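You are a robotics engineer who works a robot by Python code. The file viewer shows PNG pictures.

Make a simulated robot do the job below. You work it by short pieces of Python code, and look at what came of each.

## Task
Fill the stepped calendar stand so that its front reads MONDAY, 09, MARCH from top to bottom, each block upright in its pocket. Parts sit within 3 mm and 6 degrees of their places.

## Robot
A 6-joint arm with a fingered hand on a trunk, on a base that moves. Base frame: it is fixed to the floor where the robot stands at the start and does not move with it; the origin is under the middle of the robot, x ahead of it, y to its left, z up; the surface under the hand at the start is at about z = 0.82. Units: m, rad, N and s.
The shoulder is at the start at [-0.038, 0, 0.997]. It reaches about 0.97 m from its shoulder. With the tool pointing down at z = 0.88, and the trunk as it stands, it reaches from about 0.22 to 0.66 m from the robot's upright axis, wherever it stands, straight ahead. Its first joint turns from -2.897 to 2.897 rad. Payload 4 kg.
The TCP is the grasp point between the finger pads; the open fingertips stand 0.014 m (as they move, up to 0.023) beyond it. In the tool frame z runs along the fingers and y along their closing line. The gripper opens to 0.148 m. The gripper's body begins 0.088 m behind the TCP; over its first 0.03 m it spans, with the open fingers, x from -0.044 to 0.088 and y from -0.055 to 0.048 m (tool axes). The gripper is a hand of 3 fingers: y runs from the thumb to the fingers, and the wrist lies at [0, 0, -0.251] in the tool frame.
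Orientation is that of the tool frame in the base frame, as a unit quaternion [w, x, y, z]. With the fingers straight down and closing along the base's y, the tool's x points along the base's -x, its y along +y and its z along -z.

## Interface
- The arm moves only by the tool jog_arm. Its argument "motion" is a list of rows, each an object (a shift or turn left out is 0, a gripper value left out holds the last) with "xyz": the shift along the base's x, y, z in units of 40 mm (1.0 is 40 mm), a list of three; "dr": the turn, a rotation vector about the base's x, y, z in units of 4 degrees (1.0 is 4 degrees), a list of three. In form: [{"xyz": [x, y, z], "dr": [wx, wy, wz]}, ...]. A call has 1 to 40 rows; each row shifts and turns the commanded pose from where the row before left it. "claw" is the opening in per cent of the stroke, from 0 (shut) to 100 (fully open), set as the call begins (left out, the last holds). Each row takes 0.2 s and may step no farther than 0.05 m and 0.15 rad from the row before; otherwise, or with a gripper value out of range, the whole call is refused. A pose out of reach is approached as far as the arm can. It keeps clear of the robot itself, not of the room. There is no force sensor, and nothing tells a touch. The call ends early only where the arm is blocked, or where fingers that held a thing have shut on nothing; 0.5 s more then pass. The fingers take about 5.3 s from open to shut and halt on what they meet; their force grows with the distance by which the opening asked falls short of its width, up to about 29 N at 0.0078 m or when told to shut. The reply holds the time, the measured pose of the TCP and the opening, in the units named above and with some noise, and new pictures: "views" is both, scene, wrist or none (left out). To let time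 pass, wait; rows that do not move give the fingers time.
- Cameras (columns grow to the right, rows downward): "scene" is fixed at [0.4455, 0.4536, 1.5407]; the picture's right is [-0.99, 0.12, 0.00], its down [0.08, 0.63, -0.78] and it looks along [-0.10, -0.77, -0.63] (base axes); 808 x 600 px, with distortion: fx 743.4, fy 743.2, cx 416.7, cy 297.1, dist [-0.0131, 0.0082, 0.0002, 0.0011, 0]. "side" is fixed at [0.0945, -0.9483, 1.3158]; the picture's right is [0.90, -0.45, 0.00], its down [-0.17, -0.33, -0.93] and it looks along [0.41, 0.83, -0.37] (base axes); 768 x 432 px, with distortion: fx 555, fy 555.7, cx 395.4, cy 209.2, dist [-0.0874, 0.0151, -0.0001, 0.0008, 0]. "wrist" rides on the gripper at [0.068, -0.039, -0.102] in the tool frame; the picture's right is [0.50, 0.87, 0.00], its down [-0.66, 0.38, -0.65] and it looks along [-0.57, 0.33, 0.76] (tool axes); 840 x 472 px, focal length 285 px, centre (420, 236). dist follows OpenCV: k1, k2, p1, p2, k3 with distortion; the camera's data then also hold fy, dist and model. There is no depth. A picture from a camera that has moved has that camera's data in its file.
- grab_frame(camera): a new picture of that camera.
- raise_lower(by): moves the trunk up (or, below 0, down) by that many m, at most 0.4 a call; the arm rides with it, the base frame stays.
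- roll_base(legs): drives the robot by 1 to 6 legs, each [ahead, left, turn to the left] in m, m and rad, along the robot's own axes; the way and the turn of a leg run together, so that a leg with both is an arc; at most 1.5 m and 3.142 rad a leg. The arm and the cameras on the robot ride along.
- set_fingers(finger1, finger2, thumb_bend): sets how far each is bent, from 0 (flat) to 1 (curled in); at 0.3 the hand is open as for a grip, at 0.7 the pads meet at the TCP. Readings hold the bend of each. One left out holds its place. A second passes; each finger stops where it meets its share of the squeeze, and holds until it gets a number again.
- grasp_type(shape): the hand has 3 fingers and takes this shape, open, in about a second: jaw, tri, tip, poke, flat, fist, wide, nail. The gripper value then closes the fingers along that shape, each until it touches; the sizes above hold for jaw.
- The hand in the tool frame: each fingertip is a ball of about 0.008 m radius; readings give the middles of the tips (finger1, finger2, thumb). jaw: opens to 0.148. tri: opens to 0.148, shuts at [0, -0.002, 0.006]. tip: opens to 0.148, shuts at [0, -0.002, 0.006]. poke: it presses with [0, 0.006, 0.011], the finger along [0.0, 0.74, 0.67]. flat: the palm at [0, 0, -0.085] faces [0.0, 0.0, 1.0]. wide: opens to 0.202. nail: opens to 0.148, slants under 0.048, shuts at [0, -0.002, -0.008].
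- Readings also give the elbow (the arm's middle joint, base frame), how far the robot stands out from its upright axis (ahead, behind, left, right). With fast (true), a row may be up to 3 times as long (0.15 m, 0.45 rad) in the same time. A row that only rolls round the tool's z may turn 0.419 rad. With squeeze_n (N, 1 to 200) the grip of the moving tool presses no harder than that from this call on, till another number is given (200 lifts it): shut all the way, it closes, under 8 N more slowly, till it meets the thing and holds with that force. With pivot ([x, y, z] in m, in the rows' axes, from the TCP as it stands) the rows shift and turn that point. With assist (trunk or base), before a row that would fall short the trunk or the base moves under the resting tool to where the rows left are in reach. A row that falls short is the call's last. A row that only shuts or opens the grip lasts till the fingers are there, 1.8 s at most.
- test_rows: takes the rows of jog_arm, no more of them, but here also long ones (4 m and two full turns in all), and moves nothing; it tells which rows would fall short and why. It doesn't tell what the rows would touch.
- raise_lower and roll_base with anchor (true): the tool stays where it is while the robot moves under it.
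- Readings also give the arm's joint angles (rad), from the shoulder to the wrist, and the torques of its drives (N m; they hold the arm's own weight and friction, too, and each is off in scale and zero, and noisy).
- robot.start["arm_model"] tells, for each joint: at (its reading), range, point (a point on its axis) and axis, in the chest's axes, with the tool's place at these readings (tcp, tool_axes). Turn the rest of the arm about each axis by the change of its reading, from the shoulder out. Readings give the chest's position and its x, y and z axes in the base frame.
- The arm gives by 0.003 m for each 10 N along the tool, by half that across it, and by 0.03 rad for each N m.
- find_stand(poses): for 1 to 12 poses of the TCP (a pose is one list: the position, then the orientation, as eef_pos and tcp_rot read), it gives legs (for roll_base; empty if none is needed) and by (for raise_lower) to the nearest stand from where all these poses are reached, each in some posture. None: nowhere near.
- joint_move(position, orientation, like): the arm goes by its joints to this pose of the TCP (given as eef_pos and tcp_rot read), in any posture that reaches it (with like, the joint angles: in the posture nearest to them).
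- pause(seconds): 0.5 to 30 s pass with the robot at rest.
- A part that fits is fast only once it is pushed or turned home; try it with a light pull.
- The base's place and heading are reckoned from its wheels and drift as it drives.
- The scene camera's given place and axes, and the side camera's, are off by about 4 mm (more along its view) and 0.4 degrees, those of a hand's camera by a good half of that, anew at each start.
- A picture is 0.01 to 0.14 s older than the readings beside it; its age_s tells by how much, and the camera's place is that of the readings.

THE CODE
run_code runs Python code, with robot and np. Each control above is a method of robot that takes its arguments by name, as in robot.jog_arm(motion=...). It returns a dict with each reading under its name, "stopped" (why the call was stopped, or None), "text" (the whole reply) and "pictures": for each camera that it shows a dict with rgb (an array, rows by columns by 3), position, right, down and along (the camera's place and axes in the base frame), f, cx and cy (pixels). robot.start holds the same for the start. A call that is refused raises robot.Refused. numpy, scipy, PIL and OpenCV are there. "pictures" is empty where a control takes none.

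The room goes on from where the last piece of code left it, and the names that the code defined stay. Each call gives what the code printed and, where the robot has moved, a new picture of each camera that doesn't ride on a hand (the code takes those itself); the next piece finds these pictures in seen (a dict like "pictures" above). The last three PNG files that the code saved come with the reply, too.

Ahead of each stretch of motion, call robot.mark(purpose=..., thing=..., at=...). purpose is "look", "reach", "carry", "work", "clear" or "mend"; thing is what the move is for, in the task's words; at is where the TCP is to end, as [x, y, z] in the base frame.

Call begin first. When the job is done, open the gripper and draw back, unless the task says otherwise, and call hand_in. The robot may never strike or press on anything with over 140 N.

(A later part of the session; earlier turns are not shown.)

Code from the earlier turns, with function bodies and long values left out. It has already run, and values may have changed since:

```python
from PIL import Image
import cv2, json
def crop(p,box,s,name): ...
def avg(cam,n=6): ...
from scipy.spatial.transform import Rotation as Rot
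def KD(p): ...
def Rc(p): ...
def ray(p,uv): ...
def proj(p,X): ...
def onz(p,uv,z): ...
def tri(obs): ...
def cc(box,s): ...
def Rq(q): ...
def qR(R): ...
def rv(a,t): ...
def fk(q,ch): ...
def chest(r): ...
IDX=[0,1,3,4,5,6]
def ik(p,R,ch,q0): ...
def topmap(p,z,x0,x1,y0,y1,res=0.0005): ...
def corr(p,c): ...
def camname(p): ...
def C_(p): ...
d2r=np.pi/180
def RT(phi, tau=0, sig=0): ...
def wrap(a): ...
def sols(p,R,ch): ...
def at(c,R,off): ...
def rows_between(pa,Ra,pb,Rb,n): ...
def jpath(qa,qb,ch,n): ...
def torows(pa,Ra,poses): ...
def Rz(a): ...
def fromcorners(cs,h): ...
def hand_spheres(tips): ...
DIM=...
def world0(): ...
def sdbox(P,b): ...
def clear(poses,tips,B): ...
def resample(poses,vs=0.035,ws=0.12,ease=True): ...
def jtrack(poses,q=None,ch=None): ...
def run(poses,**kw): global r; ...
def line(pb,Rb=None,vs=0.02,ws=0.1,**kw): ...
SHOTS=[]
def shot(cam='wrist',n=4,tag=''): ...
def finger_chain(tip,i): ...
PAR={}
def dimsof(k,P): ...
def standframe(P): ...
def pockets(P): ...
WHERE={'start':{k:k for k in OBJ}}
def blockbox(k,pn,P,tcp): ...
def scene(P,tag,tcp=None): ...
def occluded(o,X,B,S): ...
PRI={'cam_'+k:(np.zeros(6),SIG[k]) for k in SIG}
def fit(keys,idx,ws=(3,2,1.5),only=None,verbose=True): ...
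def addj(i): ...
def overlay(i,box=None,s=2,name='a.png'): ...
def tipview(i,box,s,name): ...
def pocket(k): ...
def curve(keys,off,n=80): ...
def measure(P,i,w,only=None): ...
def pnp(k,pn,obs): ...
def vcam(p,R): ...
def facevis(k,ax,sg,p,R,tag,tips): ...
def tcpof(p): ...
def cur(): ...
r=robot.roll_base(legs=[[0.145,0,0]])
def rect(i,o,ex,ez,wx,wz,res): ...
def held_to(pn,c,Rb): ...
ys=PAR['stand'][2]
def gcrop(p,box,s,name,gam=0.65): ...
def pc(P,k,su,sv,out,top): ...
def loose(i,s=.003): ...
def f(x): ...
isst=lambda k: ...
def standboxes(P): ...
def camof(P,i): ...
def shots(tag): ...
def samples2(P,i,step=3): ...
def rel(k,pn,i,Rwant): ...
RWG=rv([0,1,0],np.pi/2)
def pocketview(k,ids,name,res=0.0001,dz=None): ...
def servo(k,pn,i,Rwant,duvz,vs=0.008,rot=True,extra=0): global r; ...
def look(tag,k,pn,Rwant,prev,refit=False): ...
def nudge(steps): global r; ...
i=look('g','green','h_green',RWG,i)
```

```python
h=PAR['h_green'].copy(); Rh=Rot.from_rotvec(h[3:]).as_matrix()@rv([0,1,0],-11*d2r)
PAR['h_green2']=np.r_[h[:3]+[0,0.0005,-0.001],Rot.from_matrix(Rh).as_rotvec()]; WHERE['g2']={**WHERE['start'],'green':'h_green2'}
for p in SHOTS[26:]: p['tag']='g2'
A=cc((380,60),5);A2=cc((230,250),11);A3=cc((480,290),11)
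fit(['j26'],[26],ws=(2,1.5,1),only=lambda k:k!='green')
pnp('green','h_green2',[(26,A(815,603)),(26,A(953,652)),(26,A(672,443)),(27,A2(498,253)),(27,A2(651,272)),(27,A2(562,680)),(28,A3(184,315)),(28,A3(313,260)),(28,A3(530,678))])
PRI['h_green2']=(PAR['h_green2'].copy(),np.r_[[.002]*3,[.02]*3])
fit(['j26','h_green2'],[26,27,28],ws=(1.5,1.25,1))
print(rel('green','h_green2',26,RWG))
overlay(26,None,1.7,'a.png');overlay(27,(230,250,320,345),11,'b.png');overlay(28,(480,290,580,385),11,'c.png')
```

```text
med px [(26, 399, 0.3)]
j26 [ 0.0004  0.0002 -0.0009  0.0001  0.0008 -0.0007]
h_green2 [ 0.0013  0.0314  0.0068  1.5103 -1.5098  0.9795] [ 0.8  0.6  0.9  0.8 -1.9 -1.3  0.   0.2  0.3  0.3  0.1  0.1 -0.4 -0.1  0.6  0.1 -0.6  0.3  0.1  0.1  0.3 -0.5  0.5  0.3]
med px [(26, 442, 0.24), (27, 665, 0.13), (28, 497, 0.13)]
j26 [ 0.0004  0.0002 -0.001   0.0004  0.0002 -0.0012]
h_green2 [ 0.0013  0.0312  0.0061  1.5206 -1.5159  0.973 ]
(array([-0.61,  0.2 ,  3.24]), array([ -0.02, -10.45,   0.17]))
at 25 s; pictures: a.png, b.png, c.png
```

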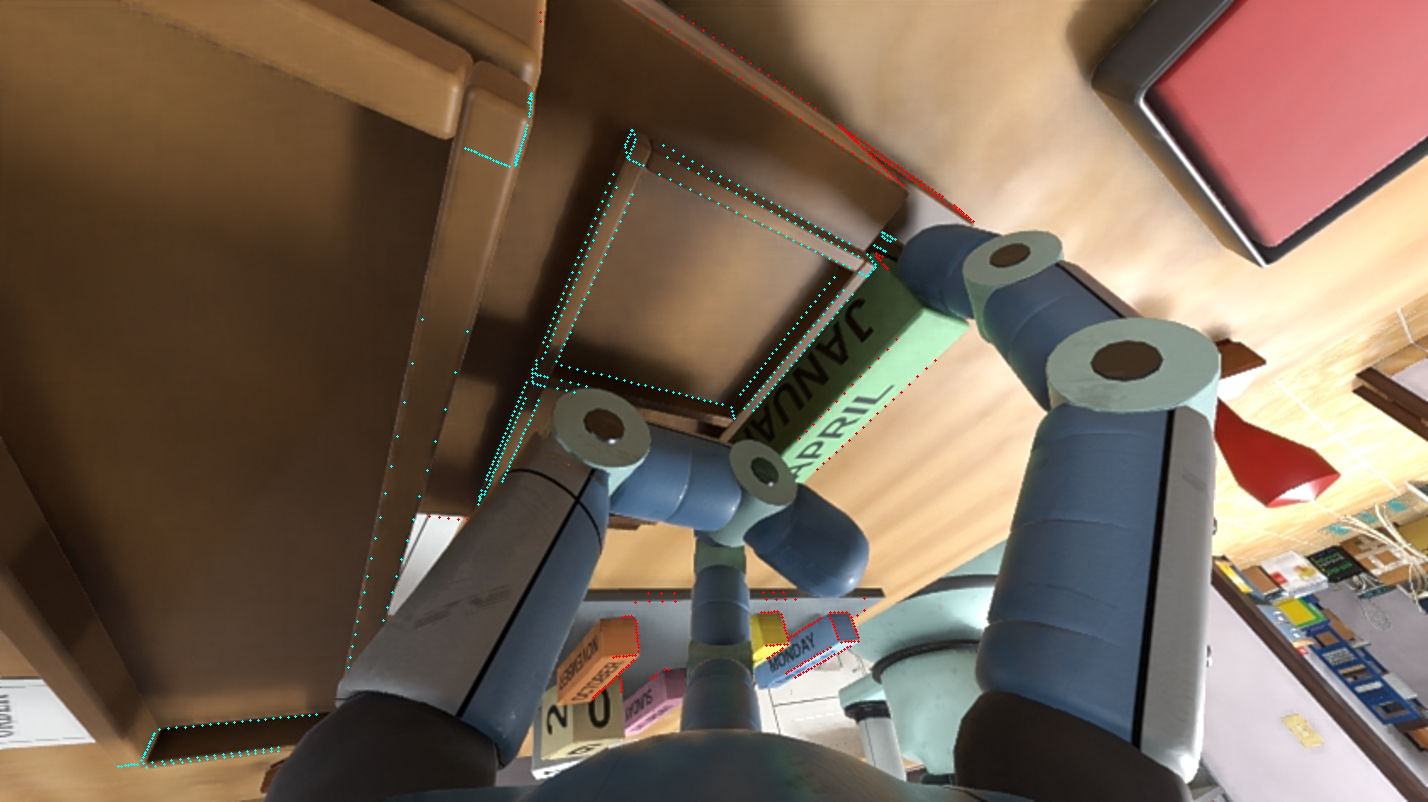

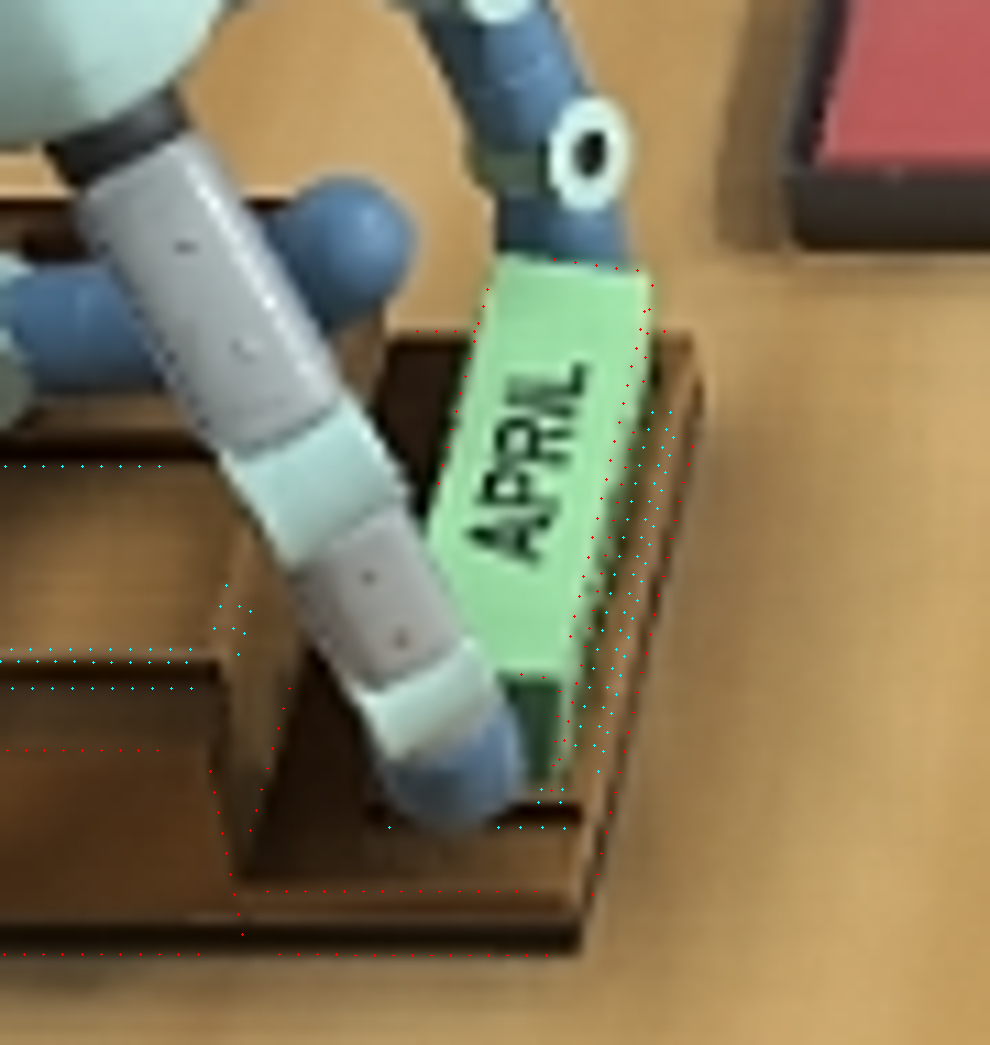

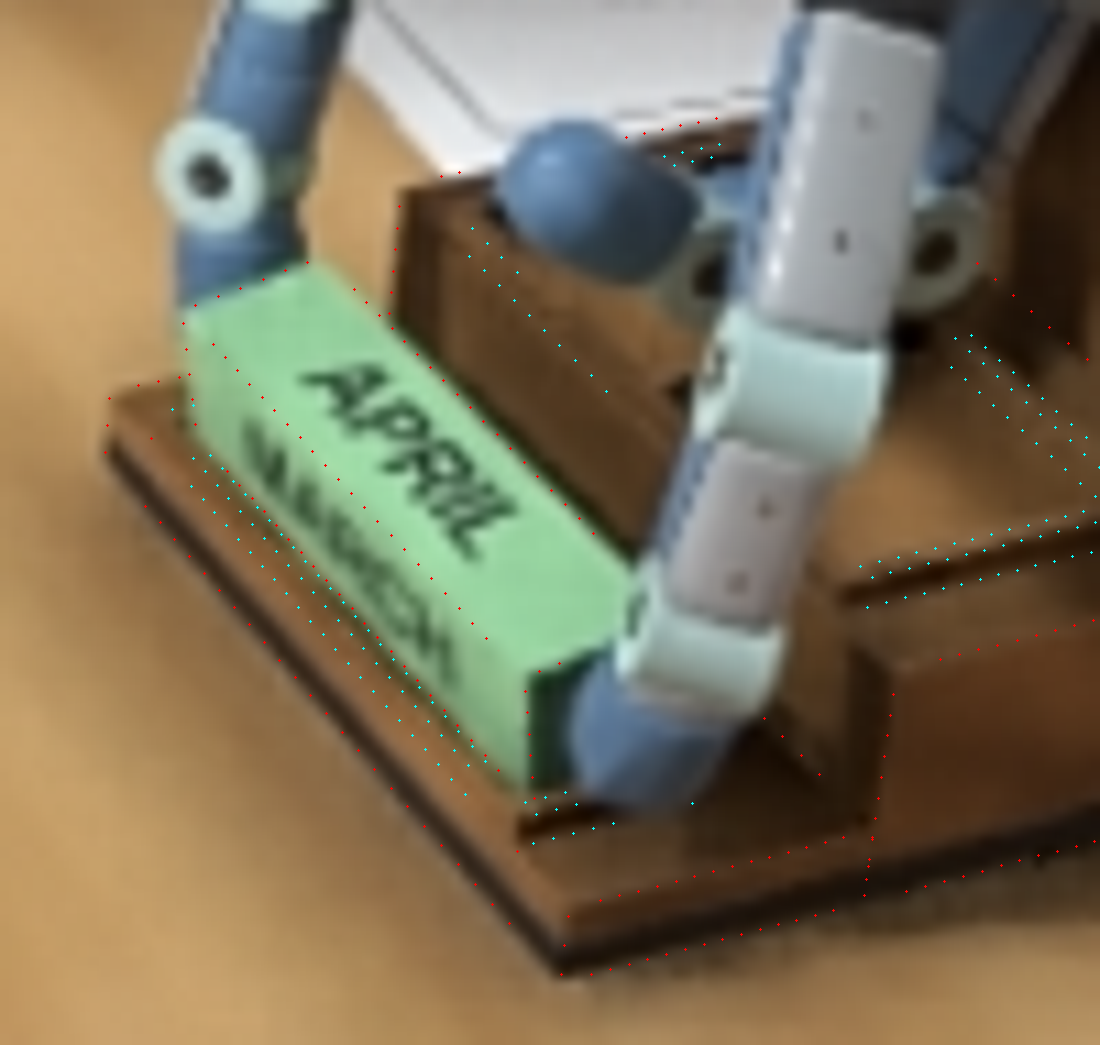

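```python
robot.mark(purpose='mend',thing='month block (MARCH)',at=[float(x) for x in cur()[0]+[-0.001,0,-0.002]])
nudge([[-0.2,0,1.2],[-0.6,-0.1,1.0],[-0.7,-0.1,0]])
i=look('g2','green','h_green2',RWG,26)
```

```text
asked [-1.5 -0.2  2.2] got [ 0.09  0.84 -0.08] [-0.09 -0.18 -0.17] None [[0.0489, 0.0291, 0.0064], [-0.0489, 0.0286, 0.0062], [-0.0005, 0.0269, -0.0433]] [3.68, -24.64, -0.05, -7.23, -0.27, 0.3, 0.03]
med px [(29, 468, 0.3), (30, 668, 0.13), (31, 495, 0.13)]
j29 [-0.0008 -0.0004 -0.001   0.0029 -0.      0.0015]
all (array([-1.65,  0.32,  3.09]), array([  0.06, -10.63,   0.15]))
fixed cams (array([-1.46,  0.32,  3.04]), array([ -0.05, -10.16,  -0.05]))
at 26 s; pictures: scene, side
```

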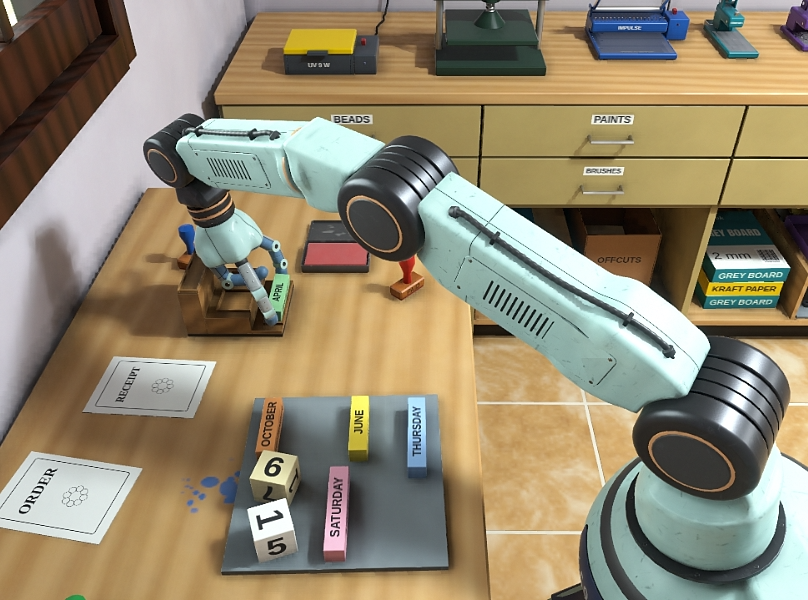

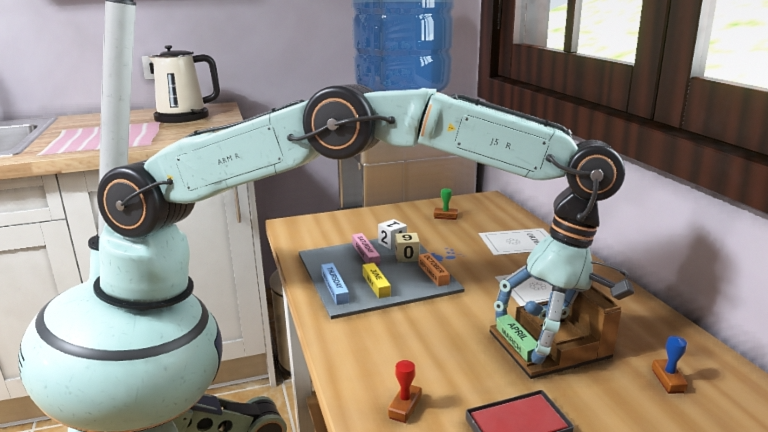

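```python
def look(tag,k,pn,Rwant,pred):
    i=shots(tag); t=SHOTS[i]['tcp']; PAR['j%d'%i]=np.r_[pred[0]-t[0],Rot.from_matrix(pred[1]@t[1].T).as_rotvec()]
    fit(['j%d'%i],[i,i+1,i+2],ws=(2,1.5,1.25,1.0))
    print('all',rel(k,pn,i,Rwant))
    sv=PAR[pn].copy(); pr=PRI.get(pn); PRI[pn]=(sv,np.r_[[.003]*3,[.05]*3])
    fit([pn],[i+1,i+2],ws=(1.5,1.0),only=lambda n:n==k,verbose=False); print('fixed cams',rel(k,pn,i,Rwant)); PAR[pn]=sv
    if pr: PRI[pn]=pr
    return i
def predn(i,d):
    t=camof(PAR,i)[1]; return t[0]+standframe(PAR)[1]@np.array(d)/1000,t[1]
nudge([[-0.4,-0.1,0],[0,0,-1.0],[0,0,-1.0]])
i=look('g2','green','h_green2',RWG,predn(i,[-0.4,-0.1,-1.6]))
overlay(i,(380,60,620,290),5,'a.png');overlay(i+1,(230,250,320,345),11,'b.png');overlay(i+2,(480,290,580,385),11,'c.png')
```

```text
asked [-0.4 -0.1 -2. ] got [-0.23 -0.22 -0.23] [0.03 0.13 0.04] None [[0.0489, 0.0291, 0.0064], [-0.0489, 0.0286, 0.0062], [-0.0005, 0.0269, -0.0433]] [4.26, -23.99, -0.04, -7.28, -0.44, 0.44, -0.01]
med px [(32, 485, 0.37), (33, 659, 0.13), (34, 467, 0.13)]
j32 [-0.0007 -0.001  -0.0024  0.0028 -0.0009  0.0001]
all (array([-1.65, -0.5 ,  1.51]), array([  0.07, -10.55,   0.11]))
fixed cams (array([-1.03, -0.86,  1.48]), array([ 0.31, -8.66,  0.18]))
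at 27 s; pictures: scene, side, a.png, b.png, c.png
```

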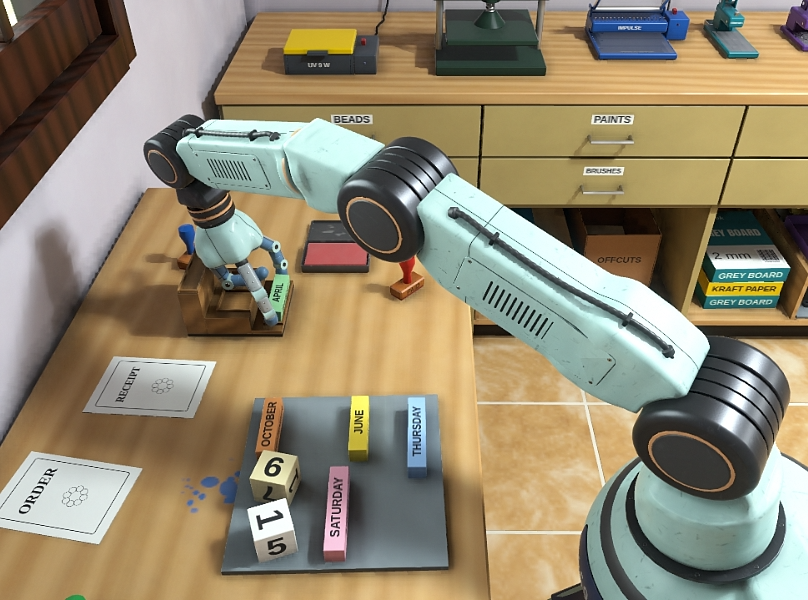

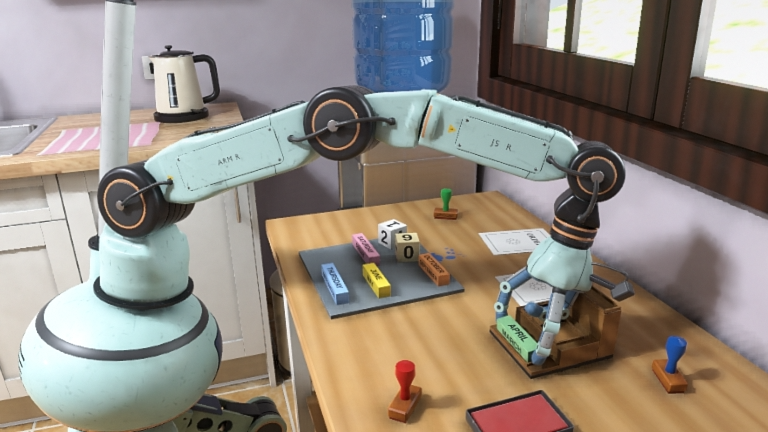

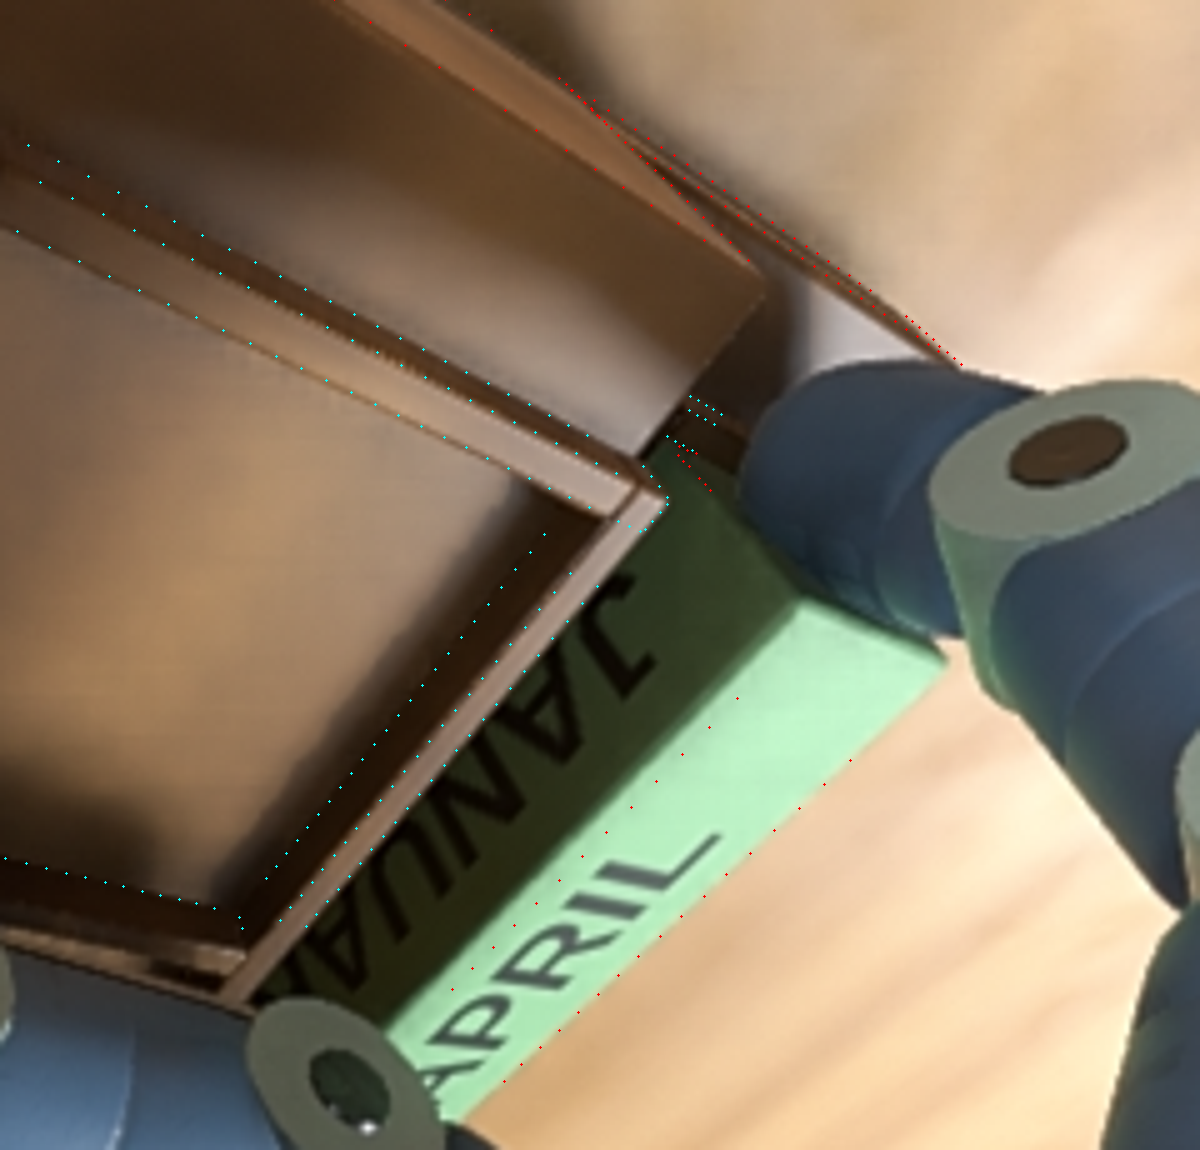

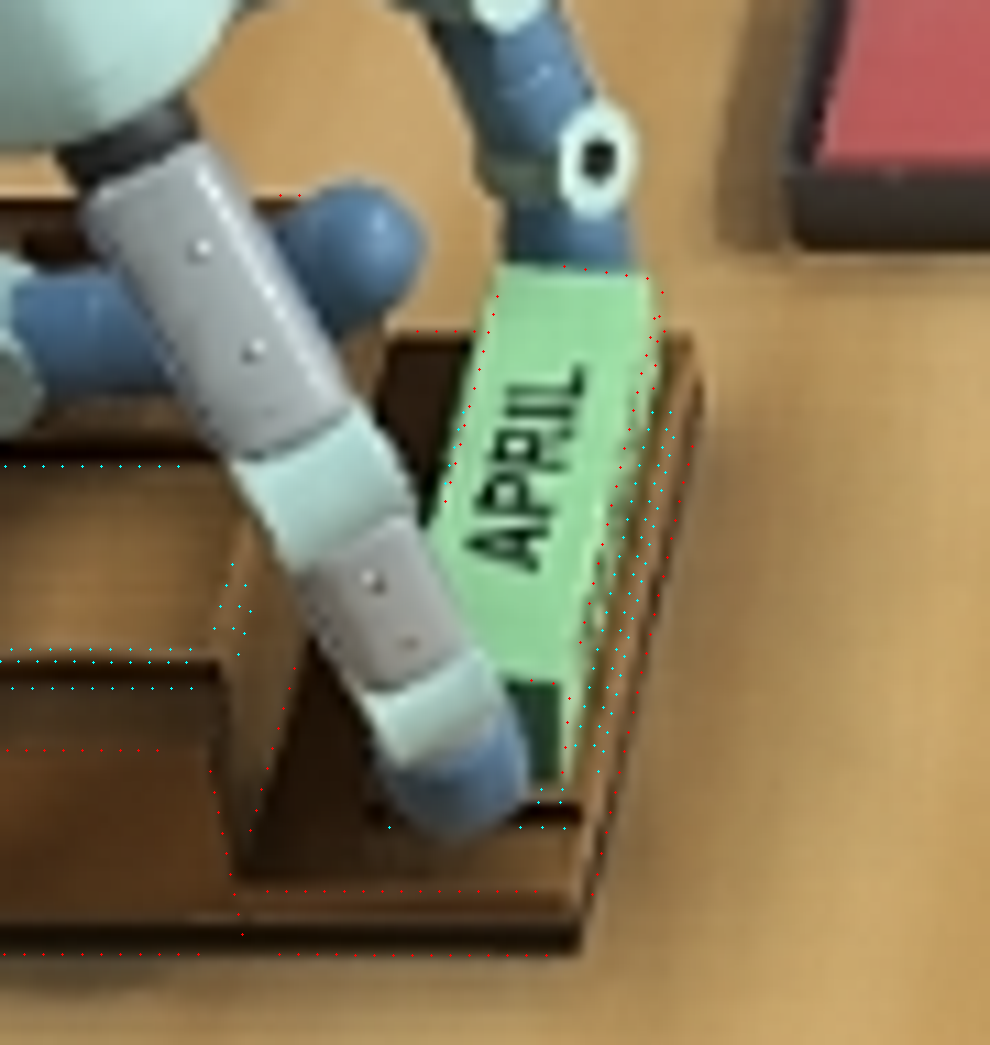

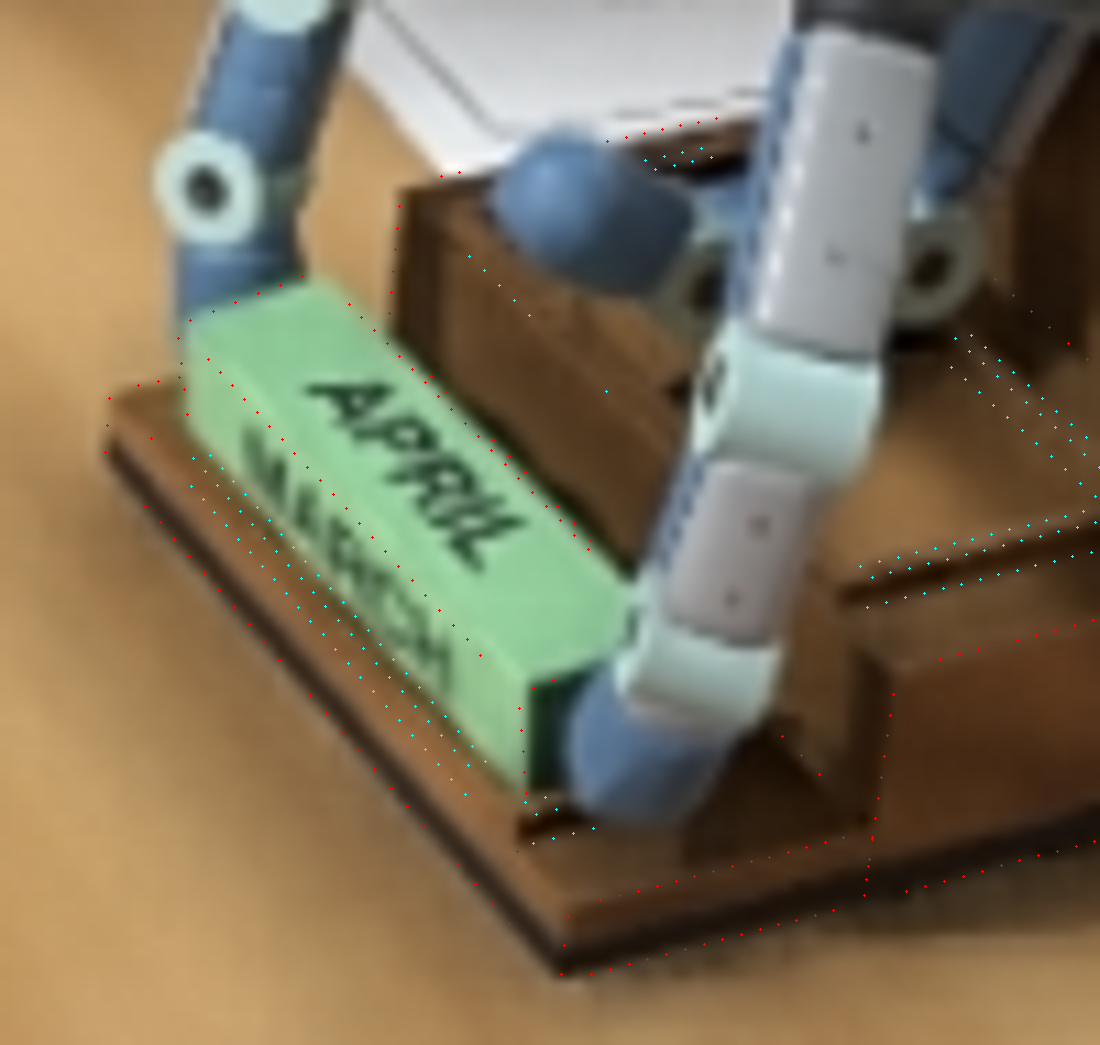

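```python
robot.mark(purpose='clear',thing='month block (MARCH)',at=[float(x) for x in cur()[0]+[-0.01,0,0.06]])
r=robot.set_fingers(finger1=0.32,finger2=0.32); print(r['fingertips'],r['bend'])
o,R=standframe(PAR)
PAR['p_green']=np.r_[pocket('green')+[0,0,.011],Rot.from_matrix(R).as_rotvec()]; PRI['p_green']=(PAR['p_green'].copy(),np.r_[[.003]*3,[.05]*3])
WHERE['G']={**WHERE['start'],'green':'p_green'}
i=look('G','green','p_green',np.eye(3),predn(i,[0,0,0]))
fit(['p_green'],[i,i+1,i+2],ws=(2,1.5,1),only=lambda k:k=='green'); print(rel('green','p_green',i,np.eye(3)))
overlay(i,(380,60,660,290),5,'a.png');overlay(i+1,(230,250,320,345),11,'b.png');overlay(i+2,(480,290,580,385),11,'c.png')
```

```text
[[0.0667, 0.0388, 0.0053], [-0.0671, 0.0388, 0.0054], [0.0, 0.0269, -0.0408]] [0.32, 0.33, 1.0]
med px [(35, 513, 0.33), (36, 642, 0.13), (37, 497, 0.13)]
j35 [-0.0007 -0.0009 -0.0024  0.003  -0.0011  0.0005]
all (array([0., 0., 0.]), array([0., 0., 0.]))
fixed cams (array([-0.5 , -0.44,  0.1 ]), array([ 0.42, -2.1 ,  0.24]))
med px [(35, 58, 0.13), (36, 16, 0.1), (37, 36, 0.14)]
p_green [ 0.5492 -0.4342  0.8436  0.0023 -0.0256 -0.1364]
(array([-0.35, -0.35,  0.04]), array([ 0.23, -1.45, -0.16]))
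at 28 s; pictures: scene, side, a.png, b.png, c.png
```

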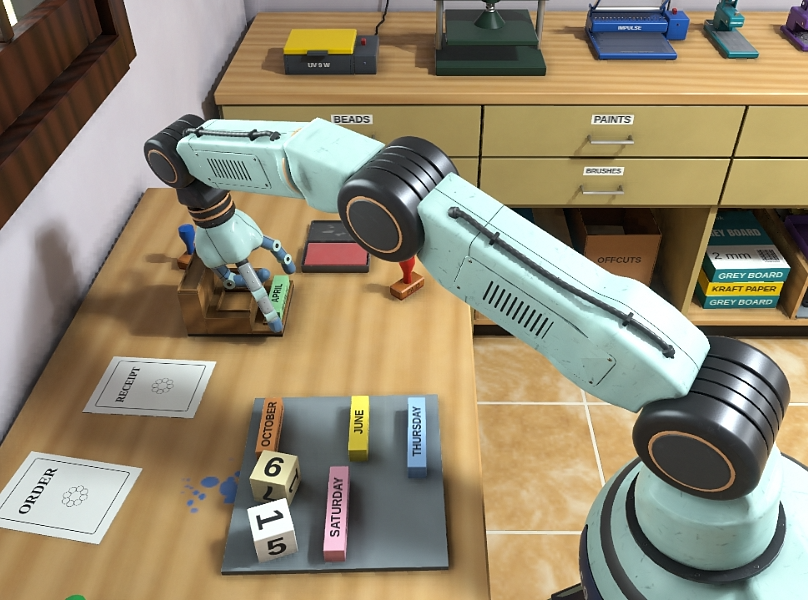

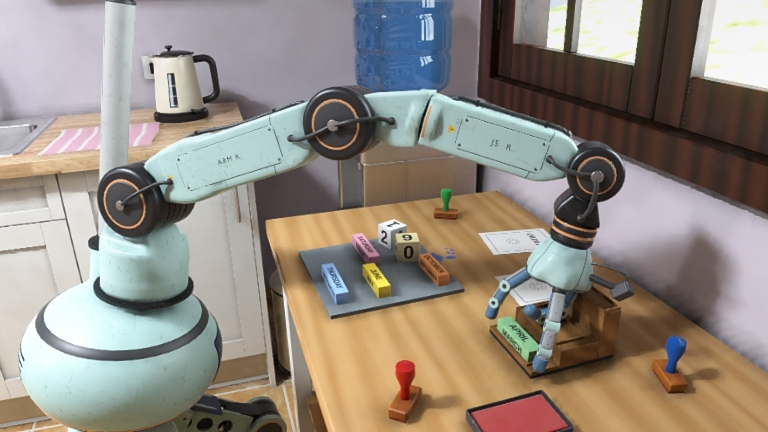

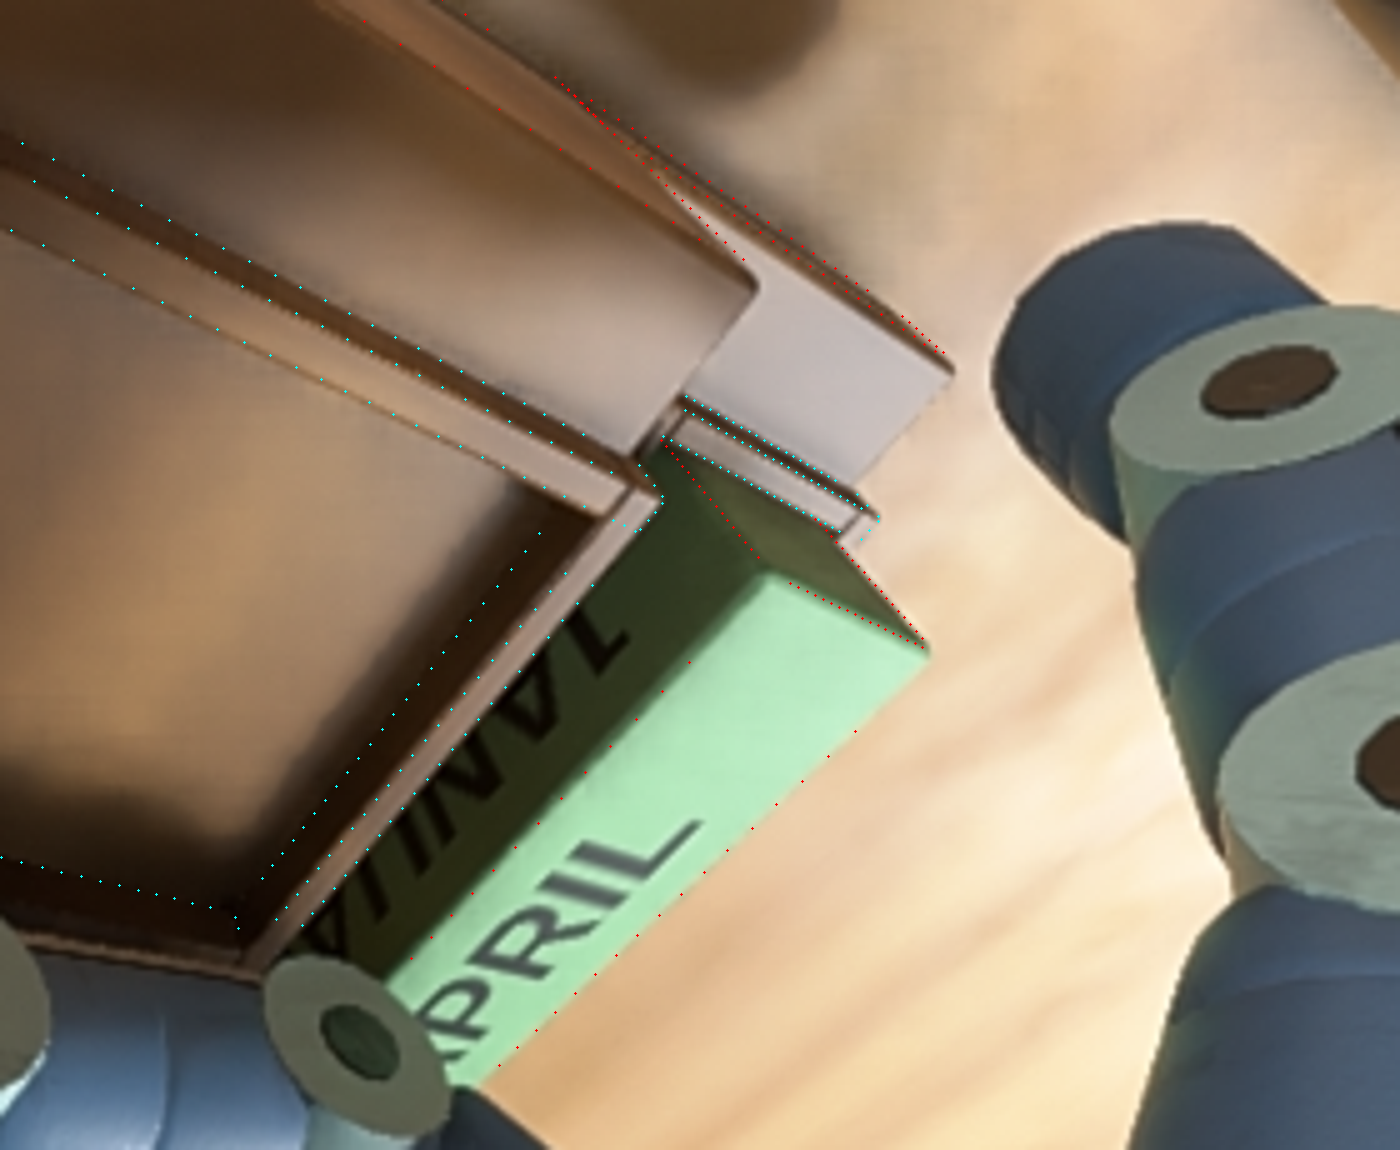

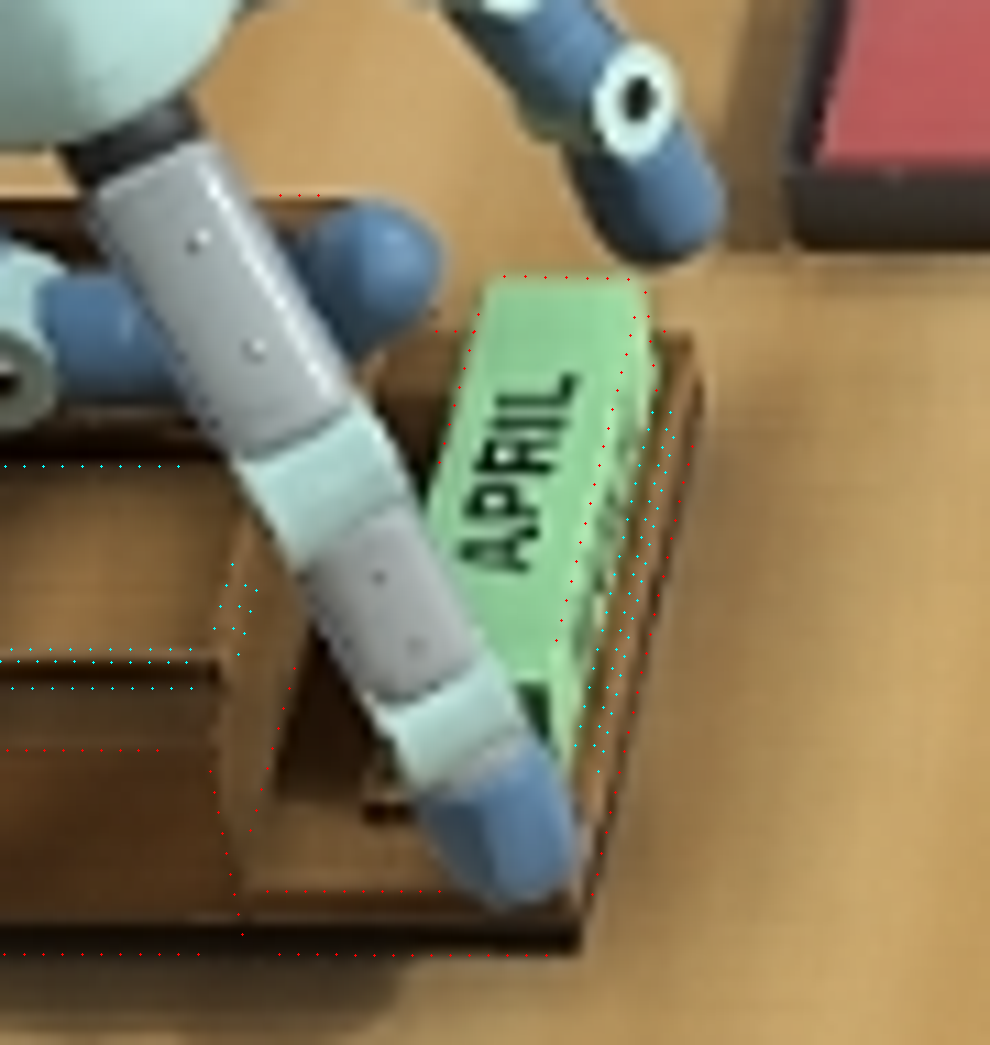

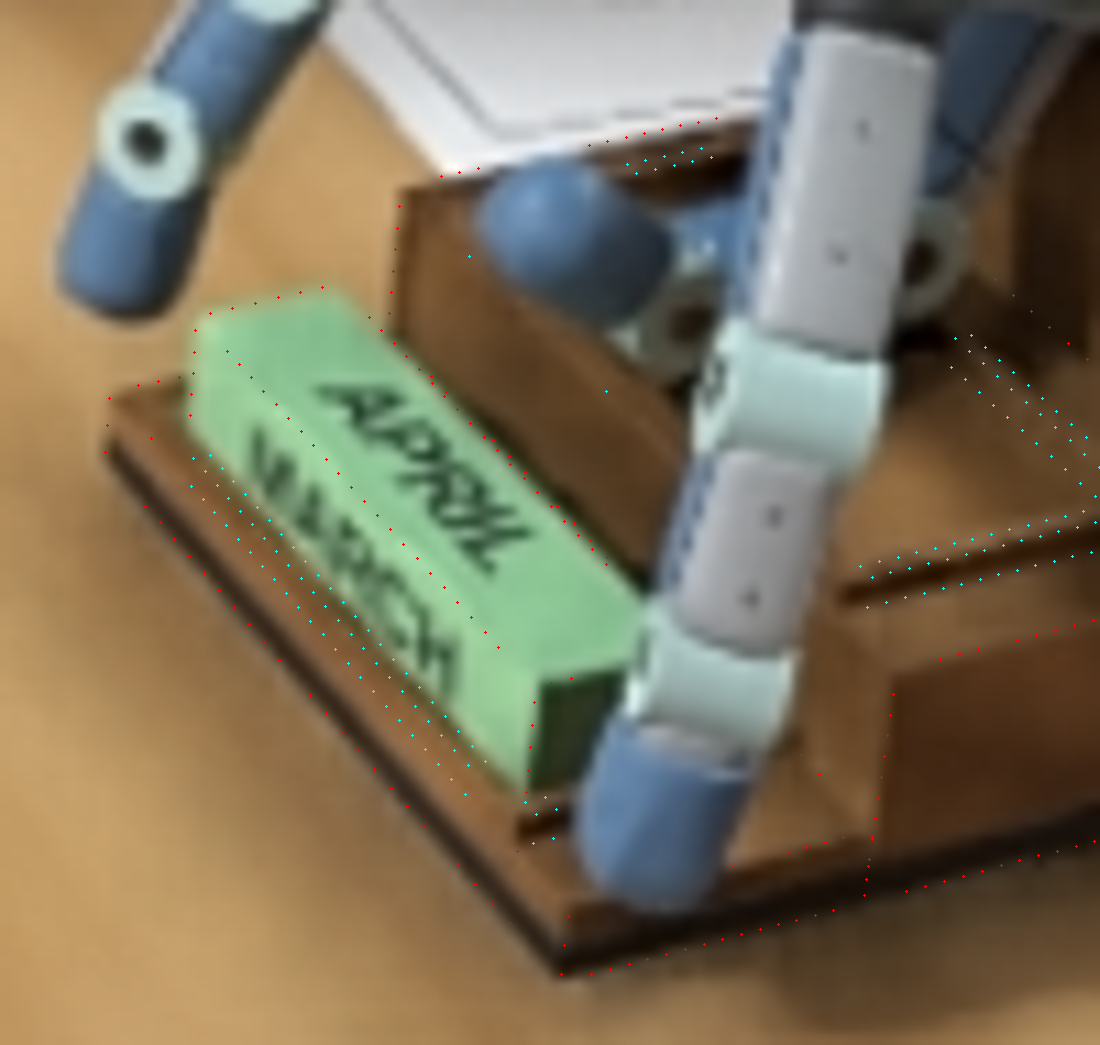

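```python
OB=[0,0.035,0.006]; B=scene(PAR,'G'); bl=PAR['blue']; ub=Rz(bl[2])[:,0]; tips=r['fingertips']; ZT=PAR['stand'][3]
def near(d,m=15): return {k:v for k,v in d.items() if v[0]<m}
cb=np.array([bl[0],bl[1],PAR['zm'][0]+.014])+0.0025*ub
for tau in(-14,-18,-22,-26):
    R=RT(bl[2],tau); print(tau,near(clear([(at(cb,R,OB),R)],tips,B)))
B2={k:v for k,v in B.items() if k!='blue'}
for cd in([0.49,-0.332,ZT+.0135],[0.505,-0.33,ZT+.0135]):
  for tau in(66,72,76,-20,-26):
    R=RT(ys,tau); p=at(cd,R,OB); q,q2,e,d=sols(p,R,chest(r)); q=q if q[5]>0 else q2; print(cd,tau,np.round(q[IDX]/d2r),near(clear([(p,R)],tips,B2),25))
for tau in(64,70):
    R=RT(ys,tau); print(tau,near(clear([(at(pocket('blue')+[0,0,.014],R,OB),R)],tips,B2)))
```

```text
-14 {'blue': (2.6, 0, 15), 'yellow': (9.8, 0, 41), 'mat': (7.5, 0, 35), 'table': (12.2, 0, 35)}
-18 {'blue': (2.6, 0, 15), 'yellow': (5.0, 0, 41), 'mat': (7.7, 0, 35), 'table': (12.5, 0, 35)}
-22 {'blue': (2.6, 0, 15), 'yellow': (0.1, 0, 41), 'mat': (8.0, 0, 35), 'table': (12.7, 0, 35)}
-26 {'blue': (2.6, 0, 15), 'yellow': (-4.9, 0, 41), 'mat': (8.2, 0, 35), 'table': (12.9, 0, 35)}
[0.49, -0.332, np.float64(0.8347987711091763)] 66 [ 61.  26. 135. 121.  67.  18.] {'mat': (16.3, 0, 35), 'table': (1.6, 0, 35)}
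[0.49, -0.332, np.float64(0.8347987711091763)] 72 [ 62.  30. 136. 123.  75.  14.] {'mat': (16.3, 0, 35), 'table': (1.4, 0, 35)}
[0.49, -0.332, np.float64(0.8347987711091763)] 76 [ 63.  33. 136. 124.  81.  11.] {'mat': (16.2, 0, 33), 'table': (1.3, 0, 35)}
[0.49, -0.332, np.float64(0.8347987711091763)] -20 [ 36.  38.  76.  -3.  74. 152.] {'mat': (17.8, 0, 35), 'table': (6.7, 0, 35)}
[0.49, -0.332, np.float64(0.8347987711091763)] -26 [ 35.  43.  70.  -5.  82. 154.] {'mat': (17.9, 0, 35), 'table': (7.0, 0, 35)}
[0.505, -0.33, np.float64(0.8347987711091763)] 66 [ 59.  26. 134. 123.  65.  19.] {'mat': (12.9, 0, 35), 'table': (1.6, 0, 35)}
[0.505, -0.33, np.float64(0.8347987711091763)] 72 [ 60.  30. 135. 125.  74.  14.] {'mat': (12.9, 0, 35), 'table': (1.4, 0, 35)}
[0.505, -0.33, np.float64(0.8347987711091763)] 76 [ 60.  32. 135. 126.  80.  11.] {'mat': (12.8, 0, 34), 'table': (1.3, 0, 35)}
[0.505, -0.33, np.float64(0.8347987711091763)] -20 [ 35.  40.  72.  -3.  76. 153.] {'mat': (14.6, 0, 35), 's3': (22.4, 0, 70), 'rblueF': (20.7, 0, 70), 'table': (6.7, 0, 35)}
[0.505, -0.33, np.float64(0.8347987711091763)] -26 [ 34.  44.  66.  -5.  84. 155.] {'green': (22.9, 0, 7), 'mat': (14.7, 0, 35), 's3': (11.5, 0, 70), 'rblueF': (11.1, 0, 70), 'table': (7.0, 0, 35)}
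64 {'s3': (4.7, 0, 17), 'rblueF': (5.9, 0, 15), 'rblueB': (11.0, 0, 17), 'rblueL': (2.7, 0, 35), 'rblueR': (2.4, 0, 17)}
70 {'s3': (4.5, 0, 17), 'rblueF': (5.3, 0, 15), 'rblueB': (10.7, 0, 17), 'rblueL': (2.5, 0, 35), 'rblueR': (2.2, 0, 17)}
at 28 s; pictures: none, as the robot has not moved
```

```python
EST=camof(PAR,i)[1]
def go(keys,off,vs=0.03,ws=0.11,B=None,dry=False,**kw):
    global r,EST
    cv=curve(keys,off); pp=resample([EST]+cv[2:],vs,ws); J=jtrack(pp)
    print(len(pp),'q min',J.min(0),'max',J.max(0),'step',np.abs(np.diff(J,axis=0)).max() if len(pp)>1 else 0)
    if B is not None: print(near(clear(pp,r['fingertips'],B)))
    rows=torows(*EST,pp); t=robot.test_rows(motion=rows)['text']; print(t.split('\n')[0])
    if dry or not t.startswith('every'): return pp
    r=robot.jog_arm(motion=rows,**kw); EST=pp[-1]; p,R=cur()
    print('stopped',r['stopped'],'err',np.round((p-EST[0])*1000,1),np.round(Rot.from_matrix(R@EST[1].T).as_rotvec()/d2r,2),np.round(np.array(r['joint angles'])[IDX]/d2r),r['fingertips'])
    return pp
def see(tag,ws=(3,2,1.5,1.0),skip=()):
    global EST
    i=shots(tag); t=SHOTS[i]['tcp']; PAR['j%d'%i]=0.5*np.r_[EST[0]-t[0],Rot.from_matrix(EST[1]@t[1].T).as_rotvec()]
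    fit(['j%d'%i],[i],ws=ws,only=lambda k:k not in skip); EST=camof(PAR,i)[1]; return i
def pt(off): return EST[0]+EST[1]@np.array(off)
Rb=RT(bl[2],-17)
robot.mark(purpose='reach',thing='weekday block (MONDAY)',at=[float(x) for x in at(cb,Rb,OB)])
c0=pt(OB)
go([[0,*c0,ys,-13.5],[1,*(c0+[-0.012,0.002,0.045]),ys,-13.5],[2.5,0.46,-0.29,0.915,ys,-15],[4,*(cb+[0,0,0.035]),bl[2],-17]],OB,B=B)
i=see('G'); print(EST[0]-at(cb+[0,0,0.035],Rb,OB))
fit(['p_green'],[35,i+1,i+2],ws=(1.5,1),only=lambda k:k=='green'); print(rel('green','p_green',i,np.eye(3)))
overlay(i,None,1.7,'a.png');crop(SHOTS[i+2],(480,260,630,390),7,'b.png')
```

```text
14 q min [ 25.   8.  42.  -1.  58. 145.   0.] max [ 43.  53. 120.  -0.  89. 162.   0.] step 10.0
{'s3': (14.2, 0, 39), 'rblueF': (12.1, 0, 38)}
every row is in reach
stopped None err [-1.2  2.4  1.2] [-0.49  0.3  -0.05] [ 24.   7. 120.  -1.  59. 163.] [[0.0682, 0.0389, 0.0064], [-0.0679, 0.0391, 0.0055], [-0.0001, 0.0272, -0.0423]]
med px [(38, 552, 0.27)]
j38 [-0.0004  0.0003 -0.0011  0.0022  0.0016  0.0005]
[-0.0016  0.0027  0.0001]
med px [(35, 57, 0.17), (39, 1, 0.0), (40, 32, 0.13)]
p_green [ 0.5492 -0.4342  0.8436  0.0015 -0.0243 -0.1377]
(array([-0.3 , -0.38,  0.08]), array([ 0.18, -1.38, -0.24]))
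at 32 s; pictures: scene, side, a.png, b.png
```

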